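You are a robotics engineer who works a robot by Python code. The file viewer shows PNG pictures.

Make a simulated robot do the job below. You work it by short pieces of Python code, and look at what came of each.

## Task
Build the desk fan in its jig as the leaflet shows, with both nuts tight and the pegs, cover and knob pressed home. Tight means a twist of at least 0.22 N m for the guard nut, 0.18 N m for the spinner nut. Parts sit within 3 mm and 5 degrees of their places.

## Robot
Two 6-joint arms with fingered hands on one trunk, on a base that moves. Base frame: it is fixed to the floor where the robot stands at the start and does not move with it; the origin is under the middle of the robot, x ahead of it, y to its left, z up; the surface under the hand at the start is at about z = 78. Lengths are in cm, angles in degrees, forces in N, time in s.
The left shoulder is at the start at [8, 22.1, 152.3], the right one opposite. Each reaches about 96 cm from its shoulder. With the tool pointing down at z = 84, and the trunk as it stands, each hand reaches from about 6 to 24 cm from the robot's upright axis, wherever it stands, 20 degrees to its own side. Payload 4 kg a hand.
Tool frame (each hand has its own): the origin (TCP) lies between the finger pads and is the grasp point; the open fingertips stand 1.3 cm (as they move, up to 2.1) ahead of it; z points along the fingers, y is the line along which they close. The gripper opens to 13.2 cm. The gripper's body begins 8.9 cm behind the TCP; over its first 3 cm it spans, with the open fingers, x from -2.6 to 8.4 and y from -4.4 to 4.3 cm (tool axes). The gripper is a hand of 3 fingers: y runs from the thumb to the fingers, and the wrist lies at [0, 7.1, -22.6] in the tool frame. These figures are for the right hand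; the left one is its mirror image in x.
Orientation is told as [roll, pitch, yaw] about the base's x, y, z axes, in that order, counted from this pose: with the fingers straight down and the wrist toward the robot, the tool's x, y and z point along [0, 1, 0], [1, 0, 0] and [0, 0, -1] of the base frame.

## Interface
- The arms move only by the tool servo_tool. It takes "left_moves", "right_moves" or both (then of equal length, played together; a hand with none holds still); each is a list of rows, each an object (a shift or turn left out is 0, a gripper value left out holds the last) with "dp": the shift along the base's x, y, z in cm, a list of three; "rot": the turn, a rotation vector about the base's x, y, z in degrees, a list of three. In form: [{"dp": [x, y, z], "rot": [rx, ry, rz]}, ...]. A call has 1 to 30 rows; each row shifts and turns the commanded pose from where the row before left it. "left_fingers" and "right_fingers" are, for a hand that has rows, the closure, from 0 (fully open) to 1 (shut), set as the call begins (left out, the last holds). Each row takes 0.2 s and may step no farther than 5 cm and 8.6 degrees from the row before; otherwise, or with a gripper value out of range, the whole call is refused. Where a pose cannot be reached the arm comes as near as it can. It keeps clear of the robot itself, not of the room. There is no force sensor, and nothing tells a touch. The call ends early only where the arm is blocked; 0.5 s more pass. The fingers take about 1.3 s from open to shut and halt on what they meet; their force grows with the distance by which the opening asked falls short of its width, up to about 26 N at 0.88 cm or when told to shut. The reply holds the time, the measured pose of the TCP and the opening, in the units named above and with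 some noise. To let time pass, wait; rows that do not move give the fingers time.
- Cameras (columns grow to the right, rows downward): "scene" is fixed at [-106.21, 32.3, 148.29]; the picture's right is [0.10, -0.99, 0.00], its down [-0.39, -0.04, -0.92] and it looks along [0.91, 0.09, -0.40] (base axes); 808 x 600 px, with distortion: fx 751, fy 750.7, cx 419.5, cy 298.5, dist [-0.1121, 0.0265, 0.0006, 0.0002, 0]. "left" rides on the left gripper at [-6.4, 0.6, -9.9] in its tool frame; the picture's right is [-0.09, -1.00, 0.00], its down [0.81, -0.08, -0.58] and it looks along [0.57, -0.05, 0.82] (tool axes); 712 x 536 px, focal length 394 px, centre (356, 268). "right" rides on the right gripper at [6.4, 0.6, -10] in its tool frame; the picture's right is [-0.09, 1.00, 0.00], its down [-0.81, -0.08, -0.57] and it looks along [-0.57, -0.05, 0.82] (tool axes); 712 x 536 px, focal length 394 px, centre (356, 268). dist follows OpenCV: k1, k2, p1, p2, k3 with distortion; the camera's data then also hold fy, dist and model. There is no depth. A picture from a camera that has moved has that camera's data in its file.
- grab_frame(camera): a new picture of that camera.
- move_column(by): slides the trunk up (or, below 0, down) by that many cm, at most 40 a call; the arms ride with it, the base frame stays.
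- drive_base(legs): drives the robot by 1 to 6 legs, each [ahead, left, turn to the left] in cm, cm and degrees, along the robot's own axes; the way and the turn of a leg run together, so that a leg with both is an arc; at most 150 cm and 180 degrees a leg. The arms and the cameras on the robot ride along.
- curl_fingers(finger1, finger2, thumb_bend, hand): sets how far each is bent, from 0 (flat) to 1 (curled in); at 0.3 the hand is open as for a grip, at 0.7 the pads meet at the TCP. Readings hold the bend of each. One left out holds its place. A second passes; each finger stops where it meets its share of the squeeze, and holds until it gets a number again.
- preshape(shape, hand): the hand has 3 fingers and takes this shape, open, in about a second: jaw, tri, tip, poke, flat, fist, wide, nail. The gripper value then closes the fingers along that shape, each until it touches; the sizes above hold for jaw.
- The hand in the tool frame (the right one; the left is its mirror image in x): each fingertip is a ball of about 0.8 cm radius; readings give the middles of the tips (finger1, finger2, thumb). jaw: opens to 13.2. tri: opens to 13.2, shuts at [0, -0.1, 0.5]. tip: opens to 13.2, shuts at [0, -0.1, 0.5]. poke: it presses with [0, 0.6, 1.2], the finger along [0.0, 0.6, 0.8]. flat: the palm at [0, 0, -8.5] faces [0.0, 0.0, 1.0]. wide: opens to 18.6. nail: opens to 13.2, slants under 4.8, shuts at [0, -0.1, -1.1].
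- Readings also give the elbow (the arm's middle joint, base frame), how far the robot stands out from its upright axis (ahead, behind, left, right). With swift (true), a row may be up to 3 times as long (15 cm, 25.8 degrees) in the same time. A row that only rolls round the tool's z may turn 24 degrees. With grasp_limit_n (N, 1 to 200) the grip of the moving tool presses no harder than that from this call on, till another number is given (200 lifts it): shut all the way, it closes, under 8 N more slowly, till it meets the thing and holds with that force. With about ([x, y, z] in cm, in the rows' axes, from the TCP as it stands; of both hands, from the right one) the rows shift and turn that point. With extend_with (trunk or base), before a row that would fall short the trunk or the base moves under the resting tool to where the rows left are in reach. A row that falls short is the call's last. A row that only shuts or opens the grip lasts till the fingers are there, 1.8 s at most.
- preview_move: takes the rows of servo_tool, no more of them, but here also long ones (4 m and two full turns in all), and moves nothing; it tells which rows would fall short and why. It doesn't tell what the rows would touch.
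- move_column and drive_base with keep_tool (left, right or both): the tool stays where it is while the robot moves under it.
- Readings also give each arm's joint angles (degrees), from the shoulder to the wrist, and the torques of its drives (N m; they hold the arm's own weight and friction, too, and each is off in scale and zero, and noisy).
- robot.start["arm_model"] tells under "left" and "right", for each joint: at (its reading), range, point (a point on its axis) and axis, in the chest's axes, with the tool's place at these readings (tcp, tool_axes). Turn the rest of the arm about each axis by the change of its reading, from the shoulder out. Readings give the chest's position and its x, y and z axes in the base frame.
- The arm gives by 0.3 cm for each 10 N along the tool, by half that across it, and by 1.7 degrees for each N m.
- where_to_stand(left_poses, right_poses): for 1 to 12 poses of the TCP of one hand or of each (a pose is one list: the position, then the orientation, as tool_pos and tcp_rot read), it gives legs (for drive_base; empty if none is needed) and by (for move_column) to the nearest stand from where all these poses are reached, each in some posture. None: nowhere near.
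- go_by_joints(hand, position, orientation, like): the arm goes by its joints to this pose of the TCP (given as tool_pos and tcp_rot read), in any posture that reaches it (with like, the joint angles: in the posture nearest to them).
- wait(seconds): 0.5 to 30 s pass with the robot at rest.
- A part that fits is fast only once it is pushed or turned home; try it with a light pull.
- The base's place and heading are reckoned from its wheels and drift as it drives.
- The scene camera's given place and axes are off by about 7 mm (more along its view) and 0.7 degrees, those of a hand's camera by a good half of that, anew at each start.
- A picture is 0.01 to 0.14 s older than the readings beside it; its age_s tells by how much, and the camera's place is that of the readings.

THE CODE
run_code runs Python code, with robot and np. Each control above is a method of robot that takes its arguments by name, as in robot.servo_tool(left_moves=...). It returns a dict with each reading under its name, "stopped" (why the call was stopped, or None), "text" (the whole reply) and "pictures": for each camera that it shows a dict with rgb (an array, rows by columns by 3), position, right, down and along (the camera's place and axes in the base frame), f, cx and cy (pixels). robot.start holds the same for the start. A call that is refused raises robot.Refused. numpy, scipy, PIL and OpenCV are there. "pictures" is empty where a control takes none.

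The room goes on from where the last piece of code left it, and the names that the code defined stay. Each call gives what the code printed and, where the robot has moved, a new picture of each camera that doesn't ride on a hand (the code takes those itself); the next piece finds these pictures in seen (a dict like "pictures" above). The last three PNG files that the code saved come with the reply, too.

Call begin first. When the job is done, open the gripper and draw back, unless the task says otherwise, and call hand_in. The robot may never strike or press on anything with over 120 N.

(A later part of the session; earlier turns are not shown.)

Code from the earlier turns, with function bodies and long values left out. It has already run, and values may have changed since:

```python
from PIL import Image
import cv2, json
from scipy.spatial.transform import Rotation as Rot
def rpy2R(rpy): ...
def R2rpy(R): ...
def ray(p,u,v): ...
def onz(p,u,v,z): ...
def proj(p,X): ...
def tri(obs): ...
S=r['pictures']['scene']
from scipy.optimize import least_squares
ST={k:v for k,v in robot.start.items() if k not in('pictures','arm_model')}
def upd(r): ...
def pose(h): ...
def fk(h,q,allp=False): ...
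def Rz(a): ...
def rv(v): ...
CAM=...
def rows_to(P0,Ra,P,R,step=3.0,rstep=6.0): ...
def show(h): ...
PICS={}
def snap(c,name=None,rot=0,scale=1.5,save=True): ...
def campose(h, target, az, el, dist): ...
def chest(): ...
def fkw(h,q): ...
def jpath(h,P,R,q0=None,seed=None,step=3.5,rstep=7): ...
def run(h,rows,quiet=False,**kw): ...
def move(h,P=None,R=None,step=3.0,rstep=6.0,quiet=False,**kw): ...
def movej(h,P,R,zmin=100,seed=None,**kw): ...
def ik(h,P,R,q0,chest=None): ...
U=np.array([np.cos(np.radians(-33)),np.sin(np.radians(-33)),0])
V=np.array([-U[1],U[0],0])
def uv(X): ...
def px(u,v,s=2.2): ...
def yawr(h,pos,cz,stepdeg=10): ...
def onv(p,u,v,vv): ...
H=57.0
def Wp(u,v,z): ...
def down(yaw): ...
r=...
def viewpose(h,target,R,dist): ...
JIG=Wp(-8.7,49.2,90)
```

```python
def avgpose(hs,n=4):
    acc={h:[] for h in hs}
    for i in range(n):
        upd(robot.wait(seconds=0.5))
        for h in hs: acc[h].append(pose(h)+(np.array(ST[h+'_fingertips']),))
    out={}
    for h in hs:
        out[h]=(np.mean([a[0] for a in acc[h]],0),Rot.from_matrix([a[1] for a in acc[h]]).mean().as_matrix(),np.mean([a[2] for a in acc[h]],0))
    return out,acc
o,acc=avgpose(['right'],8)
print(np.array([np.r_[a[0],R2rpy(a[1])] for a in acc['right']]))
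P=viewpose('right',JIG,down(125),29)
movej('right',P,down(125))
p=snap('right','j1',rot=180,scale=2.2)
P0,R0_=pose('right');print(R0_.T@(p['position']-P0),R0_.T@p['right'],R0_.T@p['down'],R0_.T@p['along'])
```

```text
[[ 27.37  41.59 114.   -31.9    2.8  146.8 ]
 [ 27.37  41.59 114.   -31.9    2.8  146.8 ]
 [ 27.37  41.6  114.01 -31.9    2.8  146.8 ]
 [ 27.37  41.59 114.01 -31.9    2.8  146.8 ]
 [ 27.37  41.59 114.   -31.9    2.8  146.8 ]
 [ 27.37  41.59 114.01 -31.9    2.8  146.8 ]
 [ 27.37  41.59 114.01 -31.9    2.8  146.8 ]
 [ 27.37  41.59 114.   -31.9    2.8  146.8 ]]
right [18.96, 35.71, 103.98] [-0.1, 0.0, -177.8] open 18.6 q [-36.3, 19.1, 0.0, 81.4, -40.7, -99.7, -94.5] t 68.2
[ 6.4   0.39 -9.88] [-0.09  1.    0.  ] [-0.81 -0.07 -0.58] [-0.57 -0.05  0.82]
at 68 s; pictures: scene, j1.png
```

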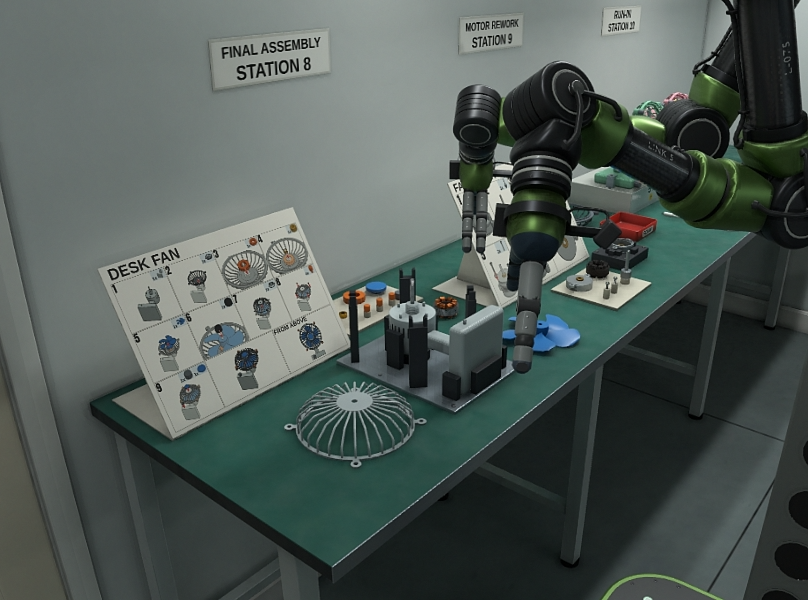

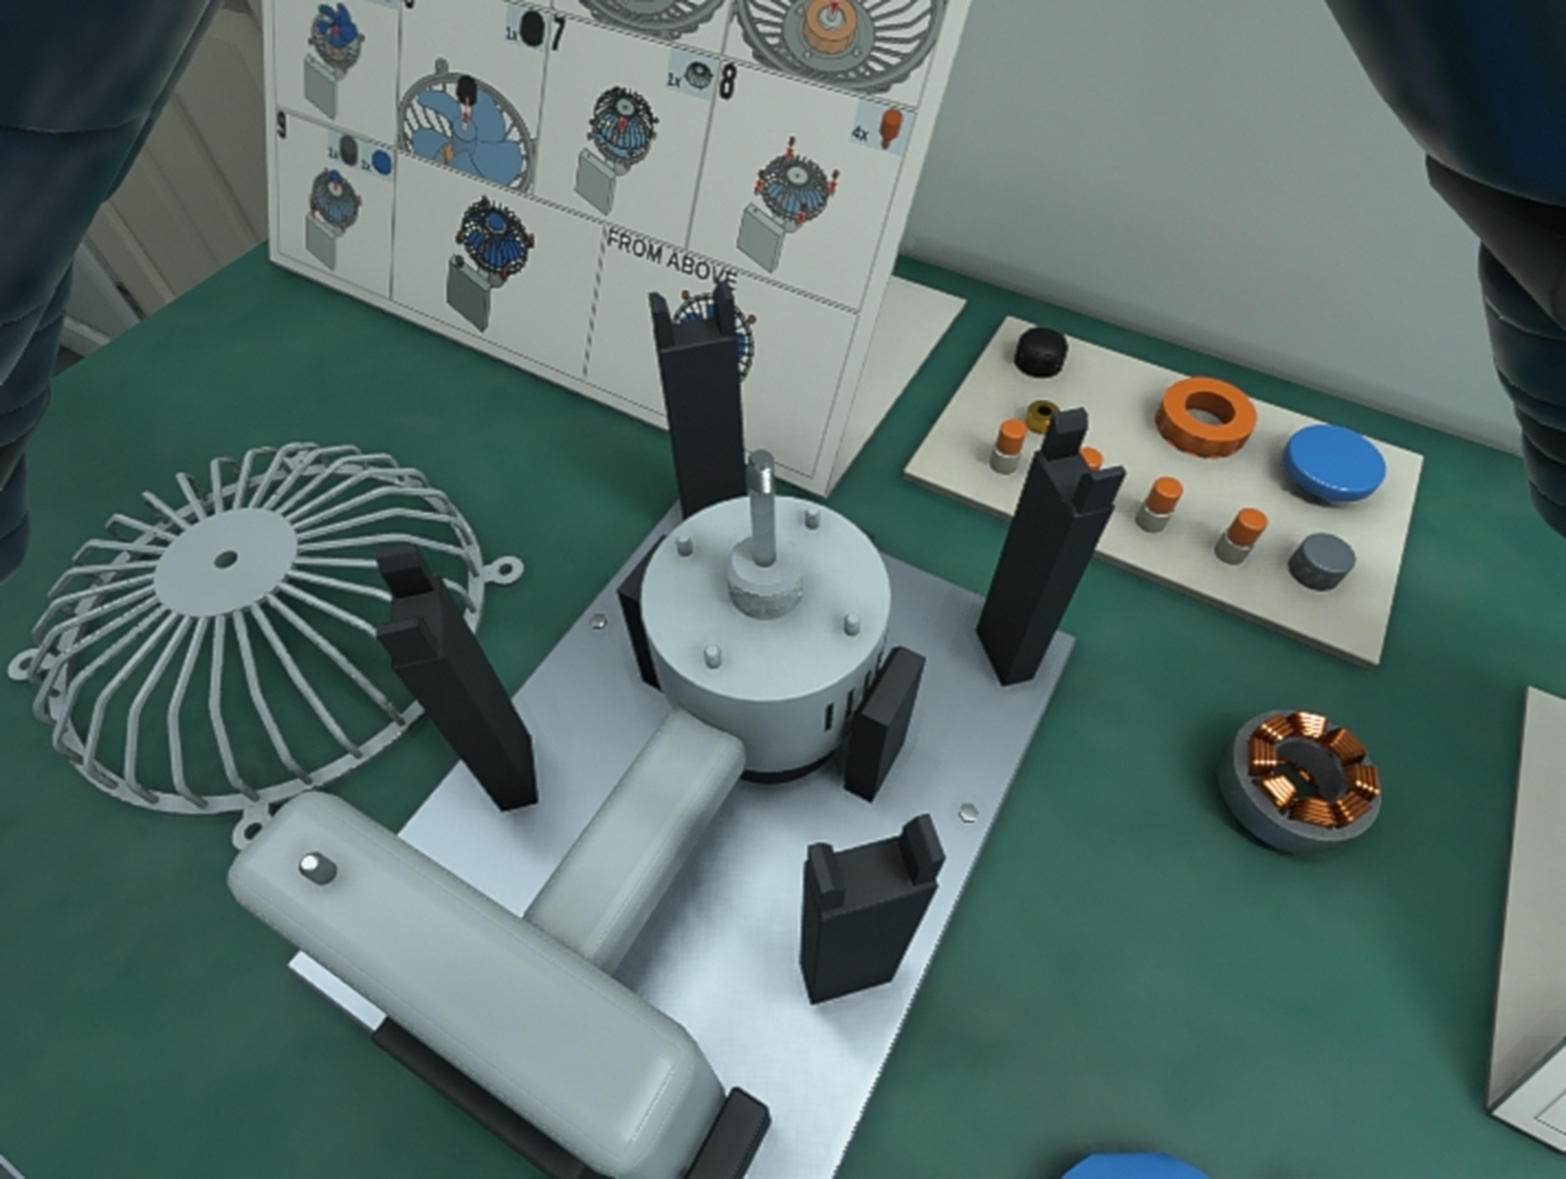

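```python
def cmp(h):
    p=robot.grab_frame(camera=h)['pictures'][h];P0,Ra=pose(h);pf,rf=fkw(h,ST[h+'_joint angles'])
    Rc=np.stack([p['right'],p['down'],p['along']],1)
    print(ST['t'],P0,ST[h+'_tcp_rot'],'cam',p['position'],'rel',Ra.T@(p['position']-P0),Rot.from_matrix(Ra.T@Rc).as_rotvec(degrees=True),'fk',pf-P0)
cmp('right')
for i in range(2):
    upd(robot.wait(seconds=1));cmp('right')
for i in range(4):
    upd(robot.servo_tool(right_moves=[{}]));cmp('right')
for i in range(4):
    upd(robot.servo_tool(right_moves=[dict(dp=[0,0,1*(-1)**i])]));cmp('right')
    upd(robot.wait(seconds=.5));cmp('right')
```

```text
68.2 [ 18.96  35.71 103.98] [-0.1, 0.0, -177.8] cam [ 18.82  29.28 113.85] rel [ 6.4   0.39 -9.88] [-26.5  -29.18  91.98] fk [ 0.09 -0.11  0.09]
69.2 [ 18.97  35.72 103.99] [-0.1, 0.0, -177.8] cam [ 18.84  29.28 113.86] rel [ 6.41  0.38 -9.88] [-26.53 -29.18  92.01] fk [ 0.05 -0.13  0.06]
70.2 [ 18.97  35.72 103.99] [-0.1, 0.0, -177.8] cam [ 18.84  29.29 113.86] rel [ 6.4   0.38 -9.88] [-26.53 -29.18  92.01] fk [ 0.05 -0.13  0.06]
70.4 [ 18.97  35.72 103.99] [-0.1, 0.0, -177.8] cam [ 18.84  29.29 113.86] rel [ 6.4   0.38 -9.88] [-26.53 -29.18  92.01] fk [ 0.05 -0.13  0.06]
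70.7 [ 18.97  35.72 103.99] [-0.1, 0.0, -177.8] cam [ 18.84  29.28 113.86] rel [ 6.41  0.38 -9.88] [-26.53 -29.18  92.01] fk [ 0.05 -0.13  0.06]
71.0 [ 18.97  35.72 103.99] [-0.1, 0.0, -177.8] cam [ 18.84  29.28 113.86] rel [ 6.41  0.38 -9.88] [-26.53 -29.18  92.01] fk [ 0.05 -0.13  0.06]
71.3 [ 18.97  35.72 103.99] [-0.1, 0.0, -177.8] cam [ 18.84  29.28 113.86] rel [ 6.41  0.38 -9.88] [-26.53 -29.18  92.01] fk [ 0.05 -0.13  0.06]
72.0 [ 19.12  35.57 104.81] [-0.1, 0.0, -177.8] cam [ 18.73  29.18 114.77] rel [ 6.35  0.64 -9.97] [-26.55 -29.12  92.15] fk [-0.07 -0.14  0.06]
72.5 [ 19.12  35.58 104.83] [-0.1, 0.0, -177.8] cam [ 18.74  29.2  114.79] rel [ 6.34  0.62 -9.97] [-26.54 -29.11  92.15] fk [-0.09 -0.05  0.13]
73.2 [ 19.07  35.66 103.7 ] [-0.1, 0.0, -177.8] cam [ 18.74  29.35 113.79] rel [  6.28   0.57 -10.1 ] [-26.42 -28.98  91.98] fk [-0.12 -0.15  0.15]
73.7 [ 19.06  35.66 103.68] [-0.1, 0.0, -177.8] cam [ 18.73  29.33 113.77] rel [  6.3    0.57 -10.1 ] [-26.45 -29.    91.97] fk [-0.12 -0.1   0.17]
74.5 [ 19.24  35.48 104.72] [-0.1, 0.0, -177.8] cam [ 18.84  29.16 114.76] rel [  6.28   0.64 -10.05] [-26.52 -29.16  92.08] fk [-0.11 -0.05  0.15]
75.0 [ 19.24  35.5  104.75] [-0.1, 0.0, -177.8] cam [ 18.84  29.18 114.78] rel [  6.28   0.64 -10.04] [-26.52 -29.15  92.07] fk [-0.11 -0.07  0.12]
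75.7 [ 19.02  35.59 103.69] [-0.1, 0.0, -177.8] cam [ 18.72  29.25 113.62] rel [ 6.31  0.54 -9.94] [-26.53 -29.15  91.99] fk [-0.08 -0.08  0.16]
76.2 [ 19.03  35.59 103.68] [-0.1, 0.0, -177.8] cam [ 18.72  29.24 113.6 ] rel [ 6.32  0.55 -9.93] [-26.56 -29.17  92.  ] fk [-0.09 -0.03  0.17]
at 76 s; pictures: scene
```

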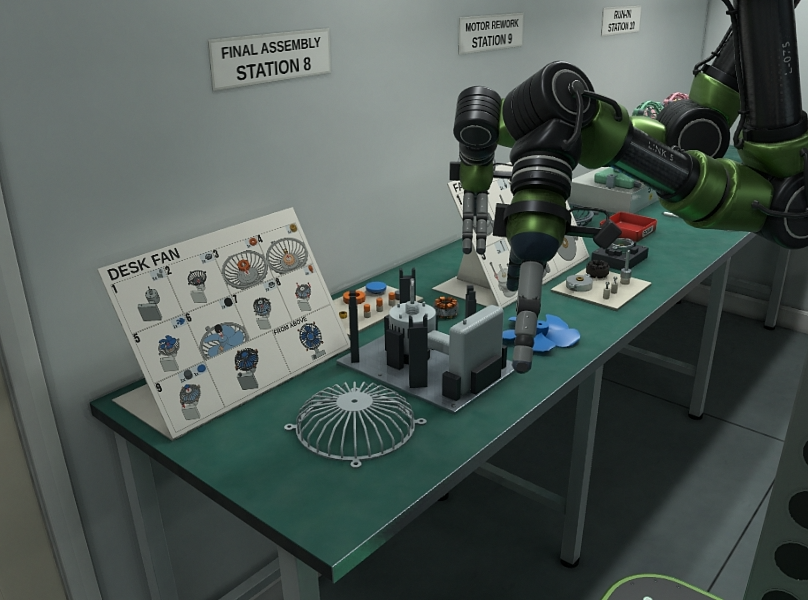

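```python
move('right',pose('right')[0]+[0,0,4])
def drive_to(u,v,hd=H):
    x,y,a=ST['robot x, y, heading'];d=Wp(u,v,0)-[x,y,0];d=Rz(-a).dot(d)
    legs=[[float(d[0]),float(d[1]),0]]
    if abs(hd-a)>1.5: legs.append([0,0,hd-a])
    r=upd(robot.drive_base(legs=legs));x,y,a=ST['robot x, y, heading'];print('base uv',uv([x,y,0]),a,r['stopped'],[l for l in r['text'].split('\n') if ':' not in l])
drive_to(-5,2)
LOG=[]
def shot(h,name,save=False,scale=2.2):
    upd(robot.wait(seconds=.5))
    p=snap(h,name,rot=180,scale=scale,save=save)
    p['h']=h;p['q']=np.array(ST[h+'_joint angles']);p['chest']=chest();p['tips']=np.array(ST[h+'_fingertips']);p['fk']=fkw(h,p['q'])
    return p
def tilt(R,ax,a): return R@rv(np.eye(3)[ax]*a)
VW=[(110,0,0,29),(140,0,0,27),(170,0,0,29),(150,15,0,31),(125,0,-20,30),(150,-12,15,33)]
for yaw,tx,ty,d in VW:
    R=tilt(tilt(down(yaw),0,tx),1,ty);P=viewpose('right',JIG,R,d);print(yaw,uv(P),R2rpy(R),ik('right',P,R,ST['right_joint angles']))
```

```text
right [19.0, 35.71, 107.66] [-0.2, 0.0, -177.8] open 18.6 q [-36.4, 19.8, 0.0, 86.6, -41.5, -104.2, -98.4] t 77.1
base uv [-4.57  1.71  0.  ] 56.8 None []
110 [ -6.03  39.39 103.78] [  0.   0. 167.] (array([ -47.28,    3.1 ,    0.  ,  100.38,  -39.65, -115.  ,  -77.75]), np.float64(1.9011399396355724))
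140 [ -2.3   42.85 102.14] [   0.    0. -163.] (array([ -41.73,   -1.53,    0.  ,  104.44,  -39.62,  -94.5 , -104.82]), np.float64(3.214984359424572e-11))
170 [  1.13  46.6  103.78] [   0.    0. -133.] (array([ -30.94,   -4.49,    0.  ,  110.32,  -25.71,  -74.95, -139.54]), np.float64(1.6641136201549578e-11))
150 [ -1.39  39.31 104.65] [   0.   15. -153.] (array([ -53.98,   -9.92,    0.  ,  112.7 ,  -54.57,  -92.27, -104.08]), np.float64(3.5585232906318043e-14))
125 [ -0.81  36.36 100.06] [ -20.    0. -178.] (array([-50.89, -19.25,   0.  , 114.88, -43.6 , -89.54, -69.13]), np.float64(3.740789409118527e-14))
150 [ -0.61  48.07 109.48] [  15.  -12. -153.] (array([ -32.28,   14.55,    0.  ,   97.39,  -32.23, -106.04, -135.57]), np.float64(1.5860673349905947e-14))
at 80 s; pictures: scene
```

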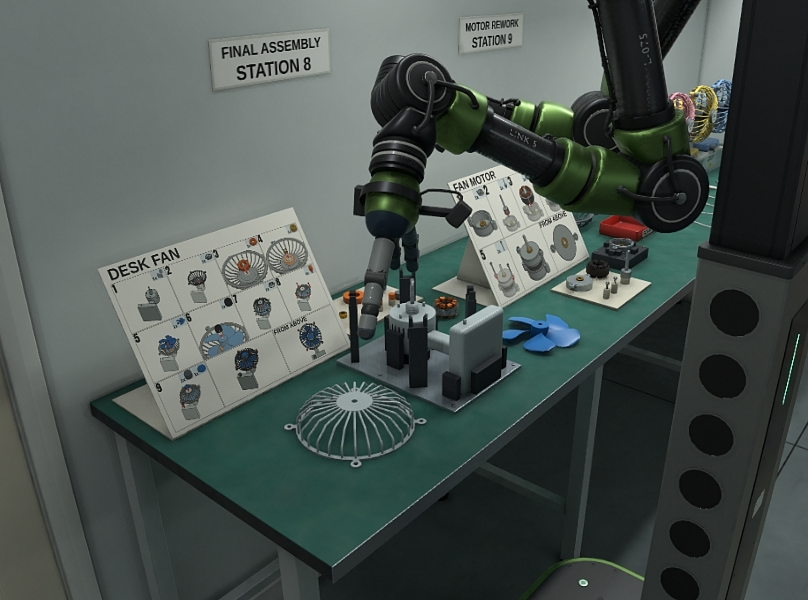

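```python
VW=[(120,0,0,29),(140,0,0,27),(170,0,0,29),(150,15,0,31),(125,0,-18,32),(150,-12,15,33)]
for i,(yaw,tx,ty,d) in enumerate(VW):
    R=tilt(tilt(down(yaw),0,tx),1,ty);P=viewpose('right',JIG,R,d)
    movej('right',P,R,quiet=True);shot('right','A%d'%i)
show('right')
R=down(235);P=viewpose('right',JIG,R,31)
rows,L,q1=jpath('right',P,R,seed=[-16,20,0,80,26,-60,135]);print(np.array([uv(l) for l in L[::3]]),q1,len(rows))
def montage(names,fn,cols=3,s=0.75):
    ims=[Image.fromarray(PICS[n]['rgb']).rotate(180).resize((int(712*s),int(536*s)),Image.LANCZOS) for n in names]
    w,h=ims[0].size;M=Image.new('RGB',(w*cols,h*((len(ims)+cols-1)//cols)))
    for i,im in enumerate(ims): M.paste(im,(w*(i%cols),h*(i//cols)))
    M.save(fn)
montage(['A%d'%i for i in range(6)],'m.png')
```

```text
right [25.28, 40.79, 109.22] [14.8, -12.2, -152.9] open 18.6 q [-32.4, 14.3, 0.0, 97.5, -31.9, -105.9, -135.2] t 93.0
[[ -1.01  47.98 109.22]
 [ -4.06  49.97 108.26]
 [ -6.71  52.48 108.05]
 [ -8.69  55.34 108.49]
 [ -9.79  58.36 109.38]
 [ -9.91  61.3  110.47]
 [ -9.07  63.91 111.5 ]
 [ -7.41  65.99 112.21]
 [ -5.2   67.34 112.41]
 [ -2.8   67.86 112.03]
 [ -0.58  67.52 111.07]
 [  1.1   66.37 109.69]
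 [  1.95  64.57 108.13]
 [  1.79  62.37 106.69]
 [  0.61  60.03 105.69]
 [ -1.46  57.89 105.42]] [-17.05  13.18   0.    91.86  24.51 -73.26 141.39] 45
at 93 s; pictures: scene, m.png
```

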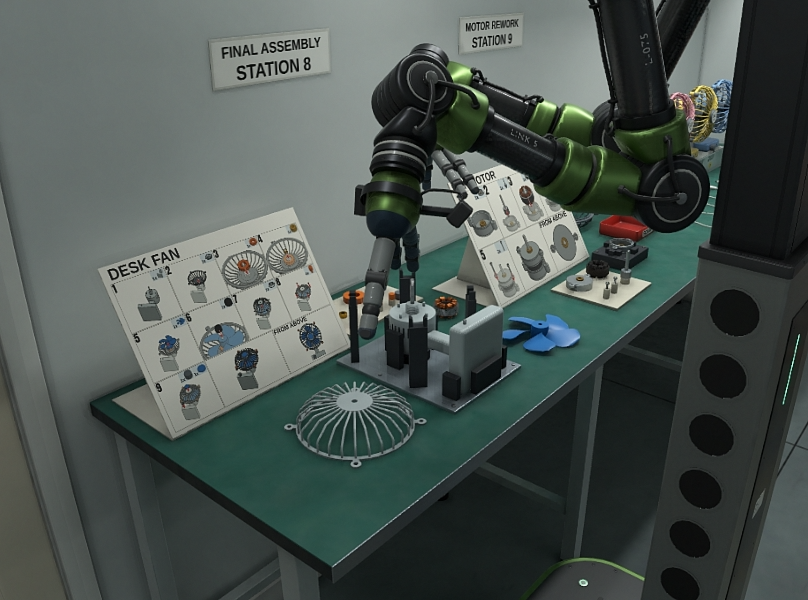

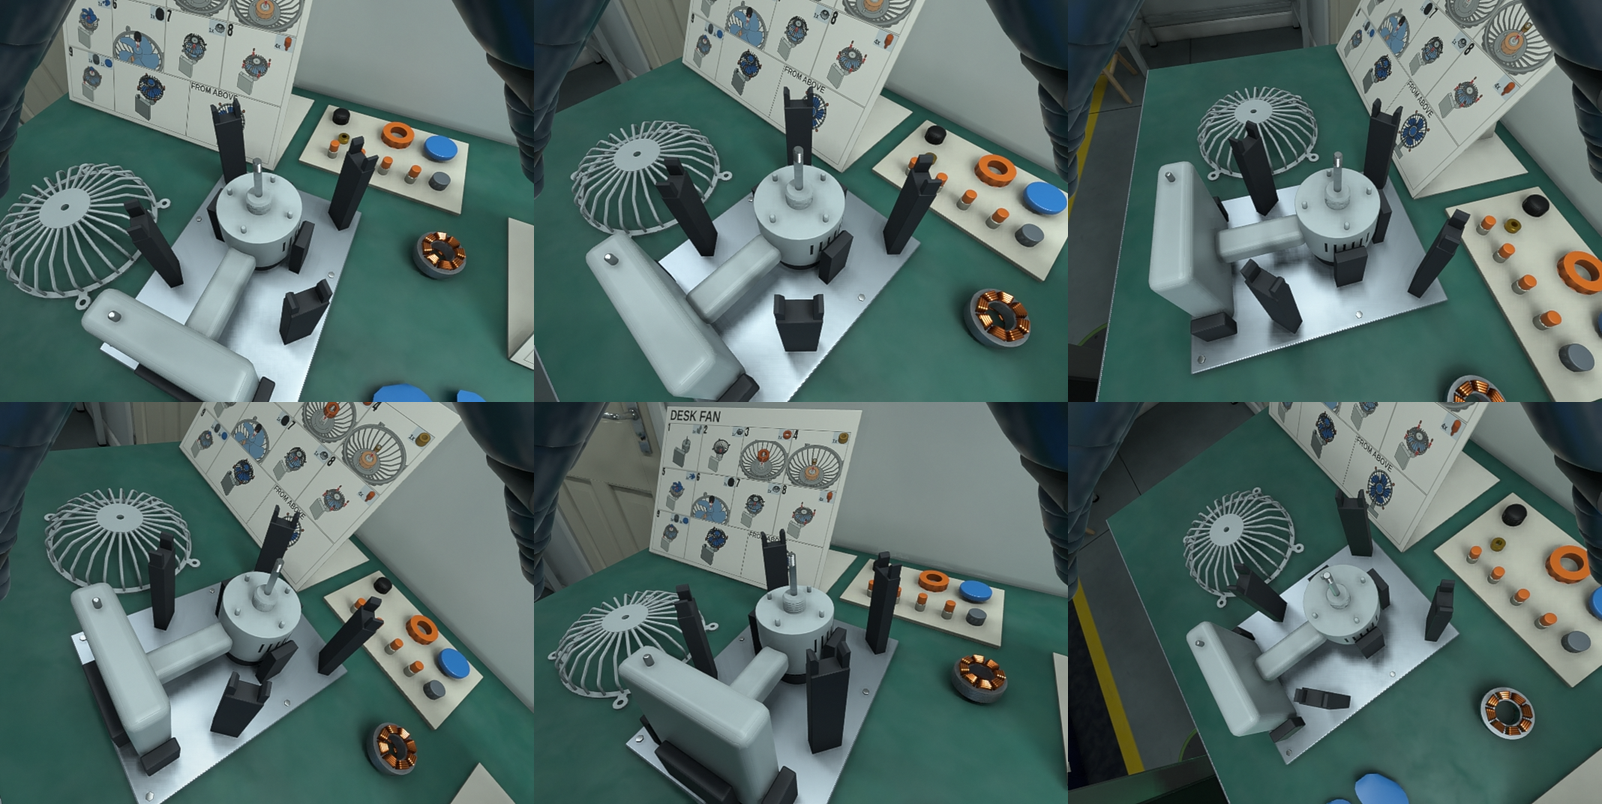

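```python
JIGTOP=97.5
def hmap(X):
    u,v,z=X@U,X@V,X[2];h=78. if v>22 else 0
    if abs(u+8.7)<12.5 and 30<v<61: h=JIGTOP
    if -55<u<-5 and 64<v: h=max(h,min(106,79+(v-64)*1.8))
    if 25<u<72 and 49<v<76: h=max(h,min(106,79+(v-49)*1.8))
    if v>82: h=200
    return z-h
def handpts(h,w=None):
    s=1 if h=='right' else -1
    t=np.array(ST[h+'_fingertips']);w=max(abs(t[:,1]).max(),4)
    return np.array([*t,[2*s,w+1.5,-3],[-2*s,w+1.5,-3],[0,-w-1.5,-3],[8.5*s,0,-9],[8.5*s,0,-13],[0,7,-22]])
def clear(h,rows):
    P,R=pose(h);hp=handpts(h);m=(1e9,None)
    for r in rows:
        P=P+np.array(r.get('dp',[0,0,0]));R=rv(r.get('rot',[0,0,0]))@R
        for x in hp:
            c=hmap(P+R@x)-0.8
            if c<m[0]: m=(round(c,1),uv(P+R@x))
    return m
def movej(h,P,R,seed=None,minc=2.0,**kw):
    rows,L,q1=jpath(h,P,R,seed=seed)
    c=clear(h,rows)
    if c[0]<minc: raise Exception('path clearance %s'%(c,))
    return run(h,rows,**kw)
print(clear('right',rows))
movej('right',P,R,seed=[-16,20,0,80,26,-60,135]);shot('right','A6')
for i,(yaw,tx,ty,d) in enumerate([(270,0,0,29),(300,0,0,29),(260,0,18,29),(255,-15,0,31)]):
    R=tilt(tilt(down(yaw),0,tx),1,ty);P=viewpose('right',JIG,R,d)
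    movej('right',P,R,quiet=True);shot('right','A%d'%(i+7))
show('right')
montage(['A%d'%i for i in range(6,11)],'m.png')
```

```text
(np.float64(5.5), array([ -4.91,  59.1 , 103.79]))
right [30.47, 49.27, 105.47] [0.1, -0.2, -68.1] open 18.6 q [-16.7, 12.6, 0.0, 93.1, 24.6, -73.9, 141.3] t 103.1
right [25.88, 56.03, 105.17] [0.1, -15.0, -48.6] open 18.6 q [-26.9, 30.7, 0.0, 67.2, 18.4, -80.8, 131.9] t 112.9
at 113 s; pictures: scene, m.png
```

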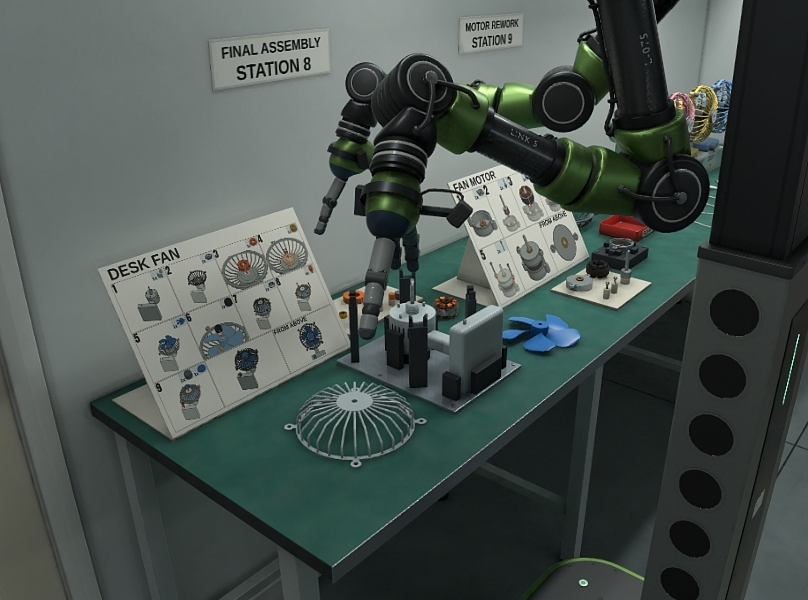

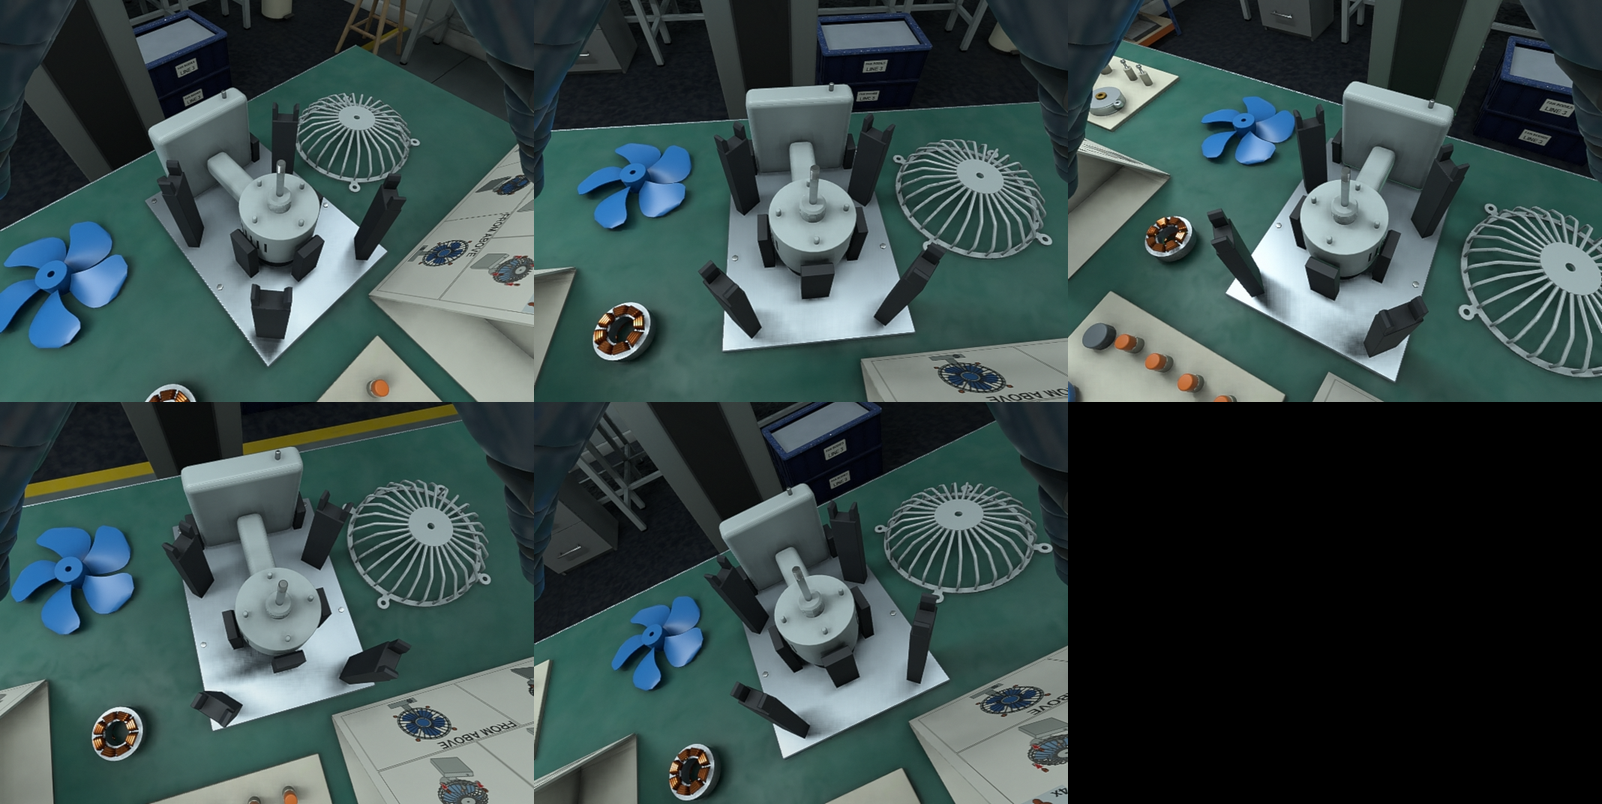

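```python
from PIL import ImageDraw, ImageFont
from scipy.ndimage import map_coordinates, gaussian_filter
HE={'left':np.zeros(6),'right':np.zeros(6)}
def setcam(p,d=np.zeros(6),he=None):
    he=HE[p['h']] if he is None else he
    R=p['R0']@rv(he[3:]);o=p['o0']+p['R0']@he[:3]
    R=rv(d[3:])@R;o=o+d[:3]
    p['position']=o;p['right'],p['down'],p['along']=R.T
    return p
def prep(p):
    if 'o0' in p: return p
    p['rgb']=np.ascontiguousarray(p['rgb'][::-1,::-1]);p['o0']=np.array(p['position'])
    R=np.stack([-p['right'],-p['down'],p['along']],1);a,_,b=np.linalg.svd(R);p['R0']=a@b
    p['cx']=355.5;p['cy']=267.5
    return setcam(p)
for i in range(11): prep(PICS['A%d'%i])
try: FONT=ImageFont.load_default(size=14)
except Exception: FONT=ImageFont.load_default()
def zoom(p,box=None,s=None,gain=1.0,curves=(),pts=(),gamma=1.0):
    if isinstance(p,str): p=PICS[p]
    if box is None: box=(0,0,p['rgb'].shape[1],p['rgb'].shape[0])
    box=[int(round(b)) for b in box]
    if s is None: s=min(1500/(box[2]-box[0]),1150/(box[3]-box[1]))
    a=np.clip((p['rgb']/255.*gain)**gamma*255,0,255).astype(np.uint8)
    im=Image.fromarray(a).crop(box);im=im.resize((int(round(im.width*s)),int(round(im.height*s))),Image.BICUBIC)
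    d=ImageDraw.Draw(im);T=lambda q:((q[0]-box[0]+.5)*s,(q[1]-box[1]+.5)*s)
    st=[k for k in(5,10,20,50,100) if k*s>=60][0]
    for x in range((box[0]//st+1)*st,box[2],st):
        X=T((x,0))[0];d.line([X,0,X,8],fill='yellow');d.text((X+2,6),str(x),fill='yellow',font=FONT)
    for y in range((box[1]//st+1)*st,box[3],st):
        Y=T((0,y))[1];d.line([0,Y,8,Y],fill='yellow');d.text((10,Y-7),str(y),fill='yellow',font=FONT)
    cols=['red','lime','cyan','magenta','yellow','white']
    for i,c in enumerate(curves):
        for q in proj(p,c):
            x,y=T(q);d.ellipse([x-1,y-1,x+1,y+1],fill=cols[i%6])
    for i,c in enumerate(pts):
        x,y=T(proj(p,c)[0] if len(c)==3 else c);d.line([x-6,y,x+6,y],fill=cols[i%6]);d.line([x,y-6,x,y+6],fill=cols[i%6])
    return im
def zoomat(p,X,half,s,**kw):
    if isinstance(p,str): p=PICS[p]
    u,v=proj(p,X)[0];return zoom(p,(round(u)-half,round(v)-half,round(u)+half,round(v)+half),s,**kw)
def tile(ims,fn,cols=3):
    w=max(i.width for i in ims);h=max(i.height for i in ims);M=Image.new('RGB',(w*min(cols,len(ims)),h*((len(ims)+cols-1)//cols)))
    for i,im in enumerate(ims): M.paste(im,(w*(i%cols),h*(i//cols)))
    M.save(fn)
def ortho(p,c,z,half,res=40,gain=1.0,curves=(),gamma=1.0):
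    # top-down picture in bench axes (u right, v up), centre c=(u,v)
    if isinstance(p,str): p=PICS[p]
    n=int(2*half*res);g=(np.arange(n)+.5)/res-half
    uu,vv=np.meshgrid(c[0]+g,c[1]-g);X=uu.reshape(-1,1)*U+vv.reshape(-1,1)*V+[0,0,z]
    q=proj(p,X).astype(np.float32).reshape(n,n,2)
    a=cv2.remap(p['rgb'],q[...,0],q[...,1],cv2.INTER_CUBIC)
    im=Image.fromarray(np.clip((a/255.*gain)**gamma*255,0,255).astype(np.uint8));d=ImageDraw.Draw(im)
    st=[k for k in(.5,1,2,5,10) if k*res>=45][0]
    for x in np.arange(np.ceil((c[0]-half)/st)*st,c[0]+half,st):
        X=(x-c[0]+half)*res;d.line([X,0,X,8],fill='yellow');d.text((X+2,6),'%g'%x,fill='yellow',font=FONT)
    for y in np.arange(np.ceil((c[1]-half)/st)*st,c[1]+half,st):
        Y=(c[1]+half-y)*res;d.line([0,Y,8,Y],fill='yellow');d.text((10,Y-7),'%g'%y,fill='yellow',font=FONT)
    cols=['red','lime','cyan','magenta','yellow','white']
    for i,cv in enumerate(curves):
        for X in np.atleast_2d(cv):
            o=p['position'];X=o+(X-o)*(z-o[2])/(X[2]-o[2]);w=uv(X)
            x=(w[0]-c[0]+half)*res;y=(c[1]+half-w[1])*res;d.ellipse([x-1,y-1,x+1,y+1],fill=cols[i%6])
    return im
zoom('A0',s=2.1).save('a.png');zoom('A2',s=2.1).save('b.png');zoom('A7',s=2.1).save('c.png')
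```

```text
at 113 s; pictures: a.png, b.png, c.png
```

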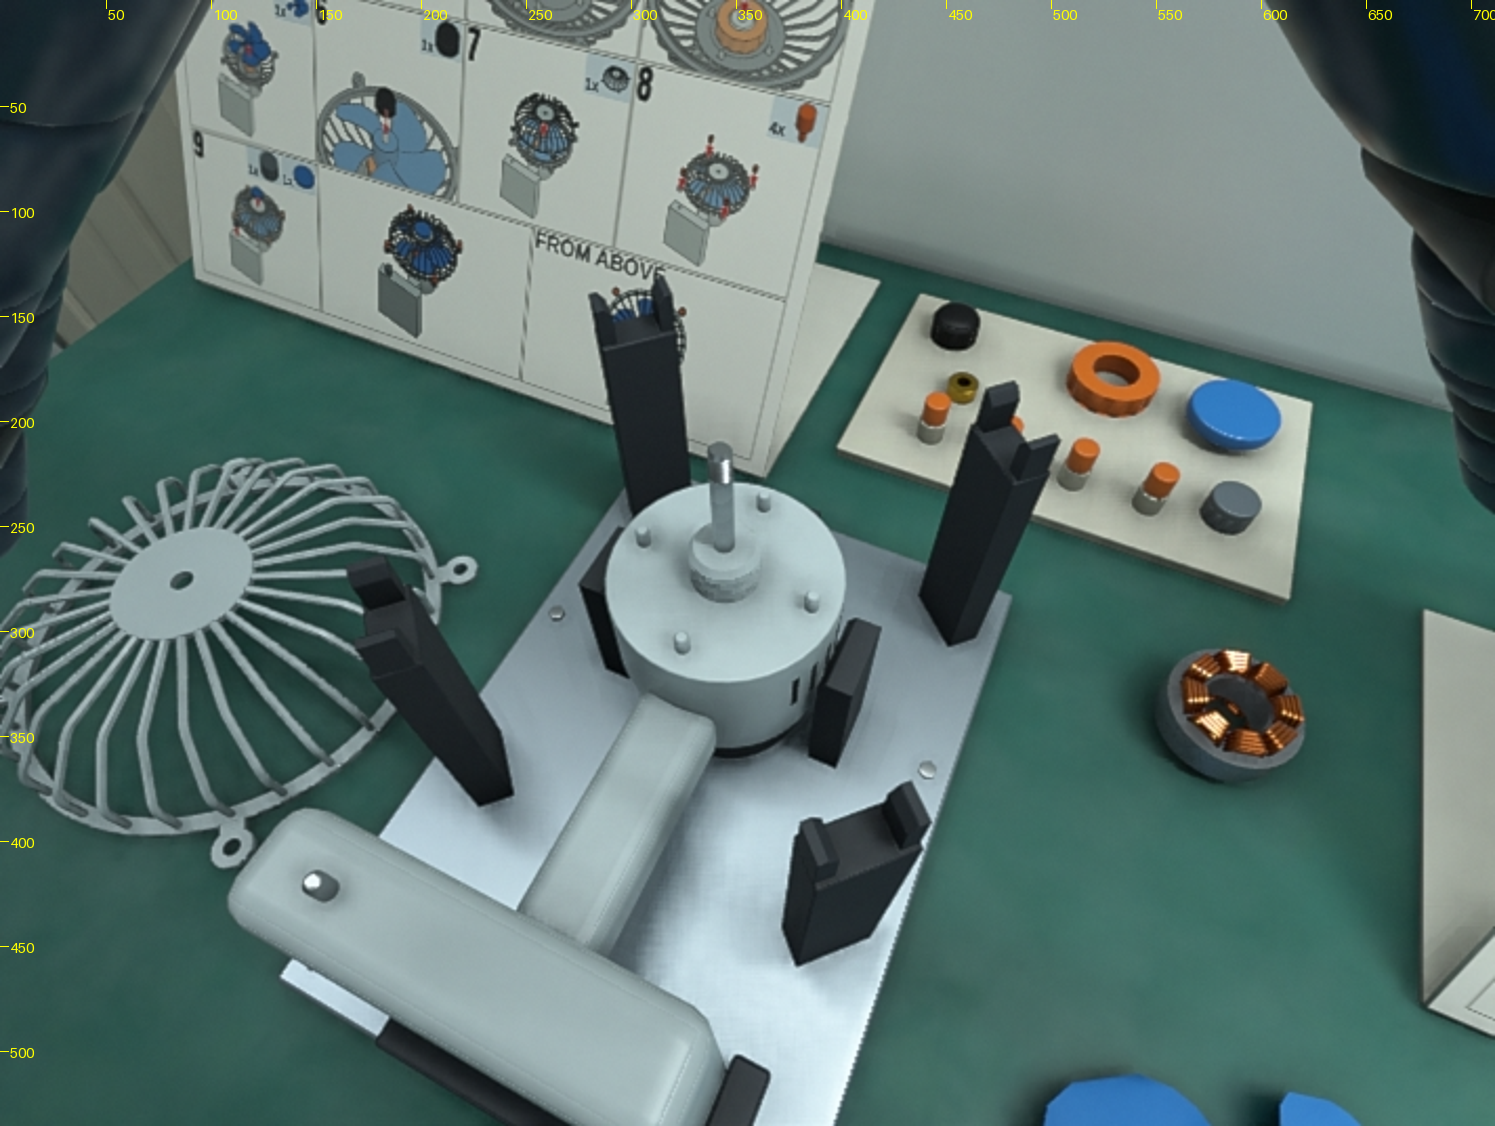

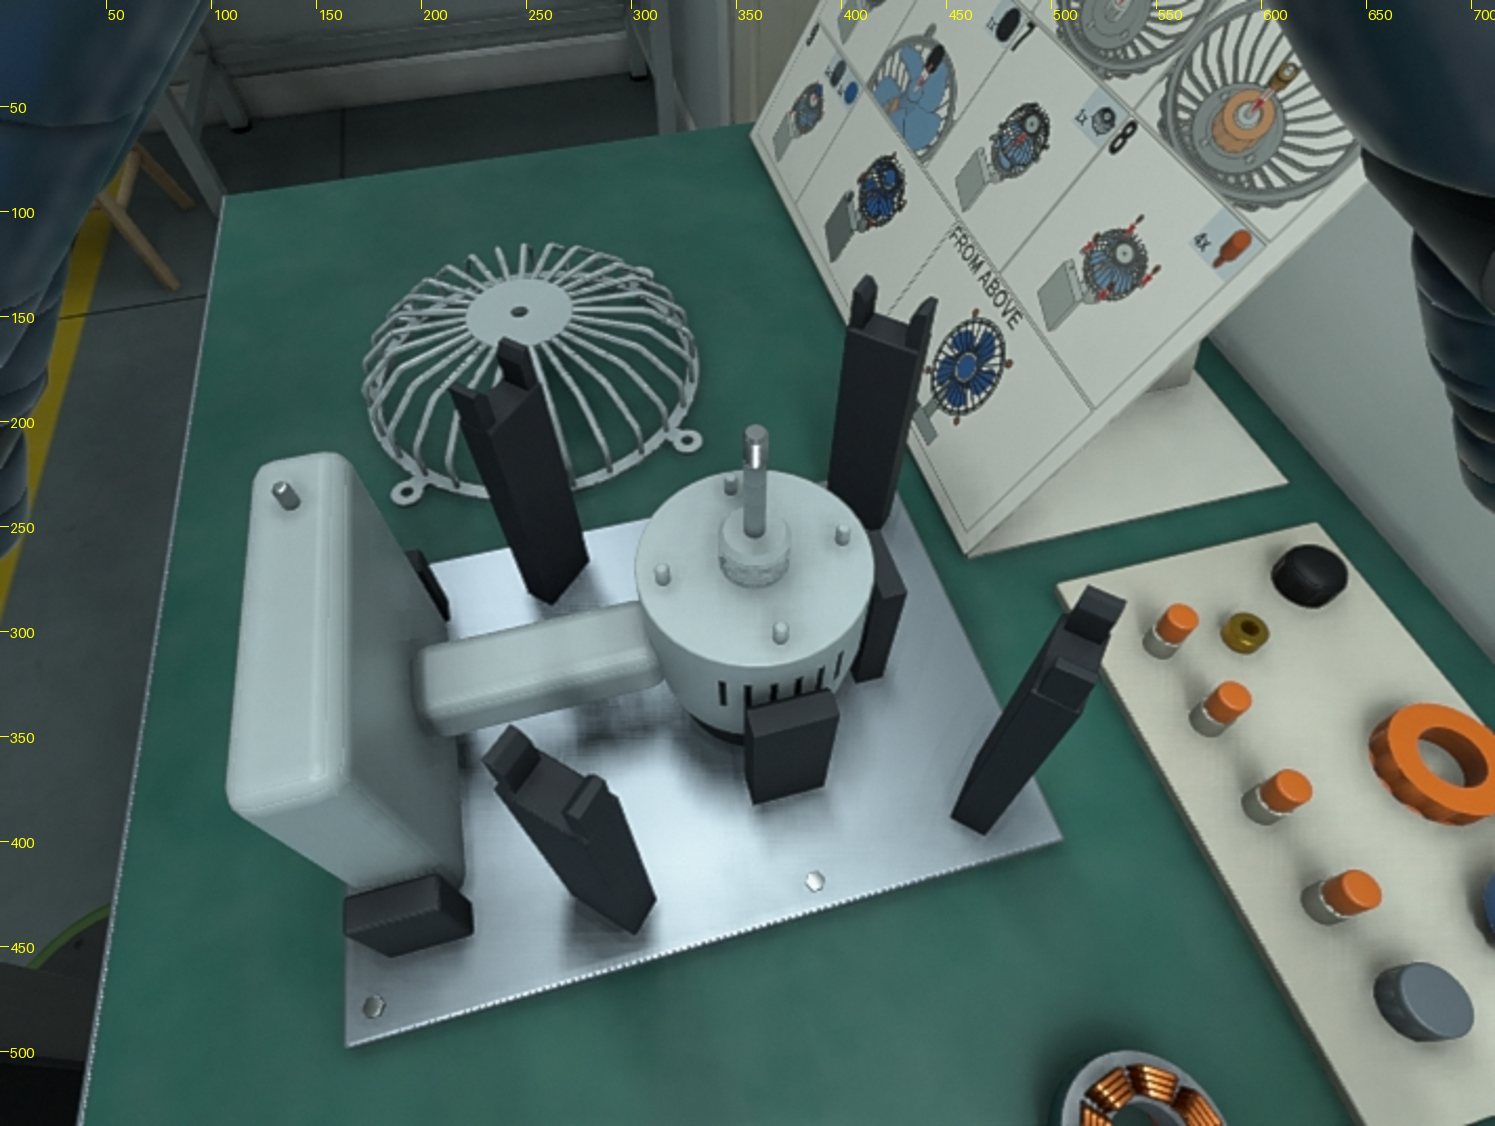

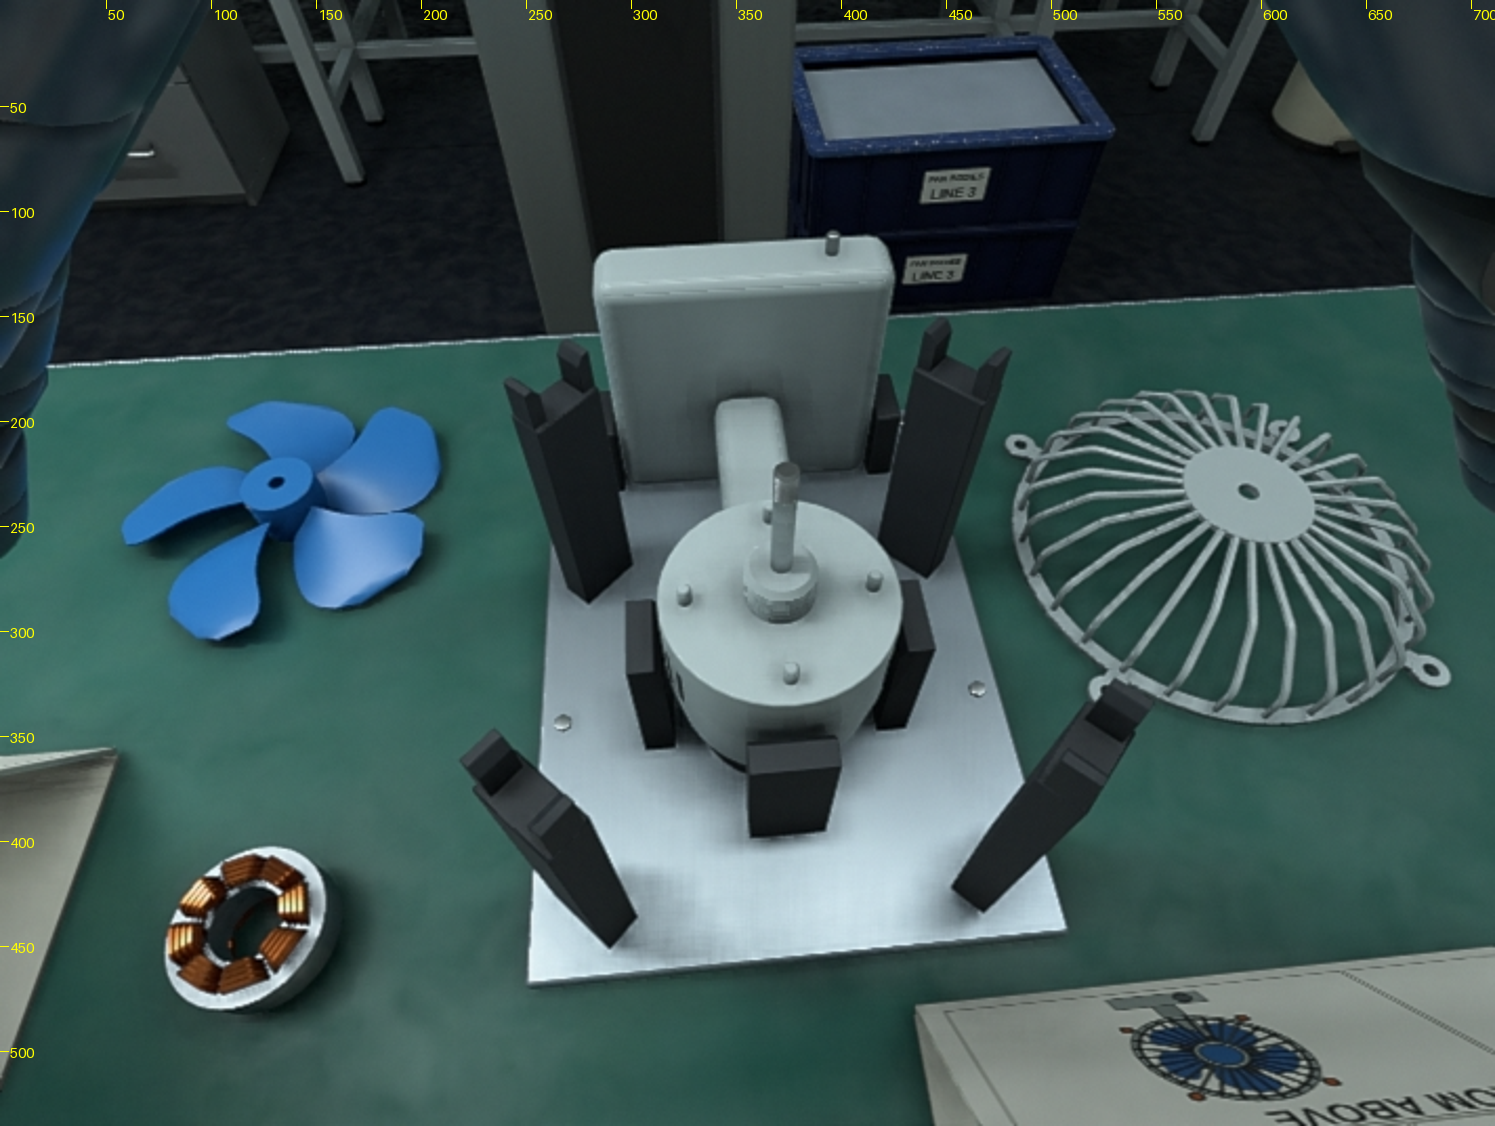

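```python
M={'A0':dict(hub=(181,579),lugA=(460,569),lugB=(231,847),boltL=(557,613),boltR=(927,769),shaft=(720,452),kpin=(314,881),pN=(764,497),pW=(643,532),pE=(812,598),pS=(682,638),plNE=(1011,596),leaf=(766,475),tray=(837,446)),
'A2':dict(hub=(519,311),lugA=(686,440),lugB=(407,491),boltR=(815,881),shaft=(756,434),kpin=(280,488),pN=(843,531),pW=(731,481),pE=(781,628),pS=(662,570),plNE=(1062,838),leaf=(968,555),tray=(1056,584)),
'A7':dict(hub=(1249,491),lugB=(1020,444),boltL=(977,688),boltR=(562,722),shaft=(787,470),kpin=(833,235),pN=(791,668),pW=(875,576),pE=(684,591),plNE=(528,982),leaf=(915,1005))}
OBS=[(v,n,np.array(q)/2.1-.5) for v in M for n,q in M[v].items()]
names=sorted({o[1] for o in OBS});views=list(M)
X0={n:tri([(PICS[v],*q) for v,m,q in OBS if m==n])[0] for n in names}
def f(x):
    he=x[:6];d=x[6:6+6*len(views)].reshape(-1,6);X=x[6+6*len(views):].reshape(-1,3)
    for v,dd in zip(views,d): setcam(PICS[v],dd,he)
    r=[(proj(PICS[v],X[names.index(n)])[0]-q)/.5 for v,n,q in OBS]
    return np.r_[np.ravel(r),he/[.3,.3,.3,.4,.4,.4],(d/[.07,.07,.07,.07,.07,.07]).ravel()]
s=least_squares(f,np.r_[np.zeros(6+6*len(views)),np.ravel([X0[n] for n in names])])
print(s.x[:6],s.x[6:24].reshape(-1,6),np.std(s.fun[:2*len(OBS)])*.5)
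LM={n:s.x[24:].reshape(-1,3)[i] for i,n in enumerate(names)}
for n in names: print(n,uv(LM[n]))
HE['right']=s.x[:6].copy()
for i in range(11): setcam(PICS['A%d'%i])
tile([ortho('A%d'%i,(-10,50),uv(LM['pN'])[2]-.6,6,40) for i in (0,2,5,6,7,9)],'a.png')
ortho('A9',(-31,45),78.3,14,40).save('b.png')
```

```text
[-0.07  0.01 -0.01 -0.37 -0.25  0.14] [[ 0.02  0.02 -0.04 -0.03  0.03  0.  ]
 [-0.01 -0.03  0.07  0.04  0.    0.05]
 [-0.01  0.01 -0.04  0.   -0.02 -0.05]] 0.19414360041920184
boltL [-19.05  49.62  79.31]
boltR [-0.14 49.58 79.41]
hub [-33.34  42.39  83.22]
kpin [-13.47  34.69  93.07]
leaf [-13.5   62.12  79.09]
lugA [-25.2   49.96  78.9 ]
lugB [-25.62  34.39  78.76]
pE [-6.21 49.61 89.31]
pN [-9.59 53.01 89.34]
pS [-9.61 46.2  89.37]
pW [-13.02  49.62  89.32]
plNE [ 0.85 59.99 79.15]
shaft [-9.62 49.61 95.35]
tray [-10.54  65.49  79.37]
at 113 s; pictures: a.png, b.png
```

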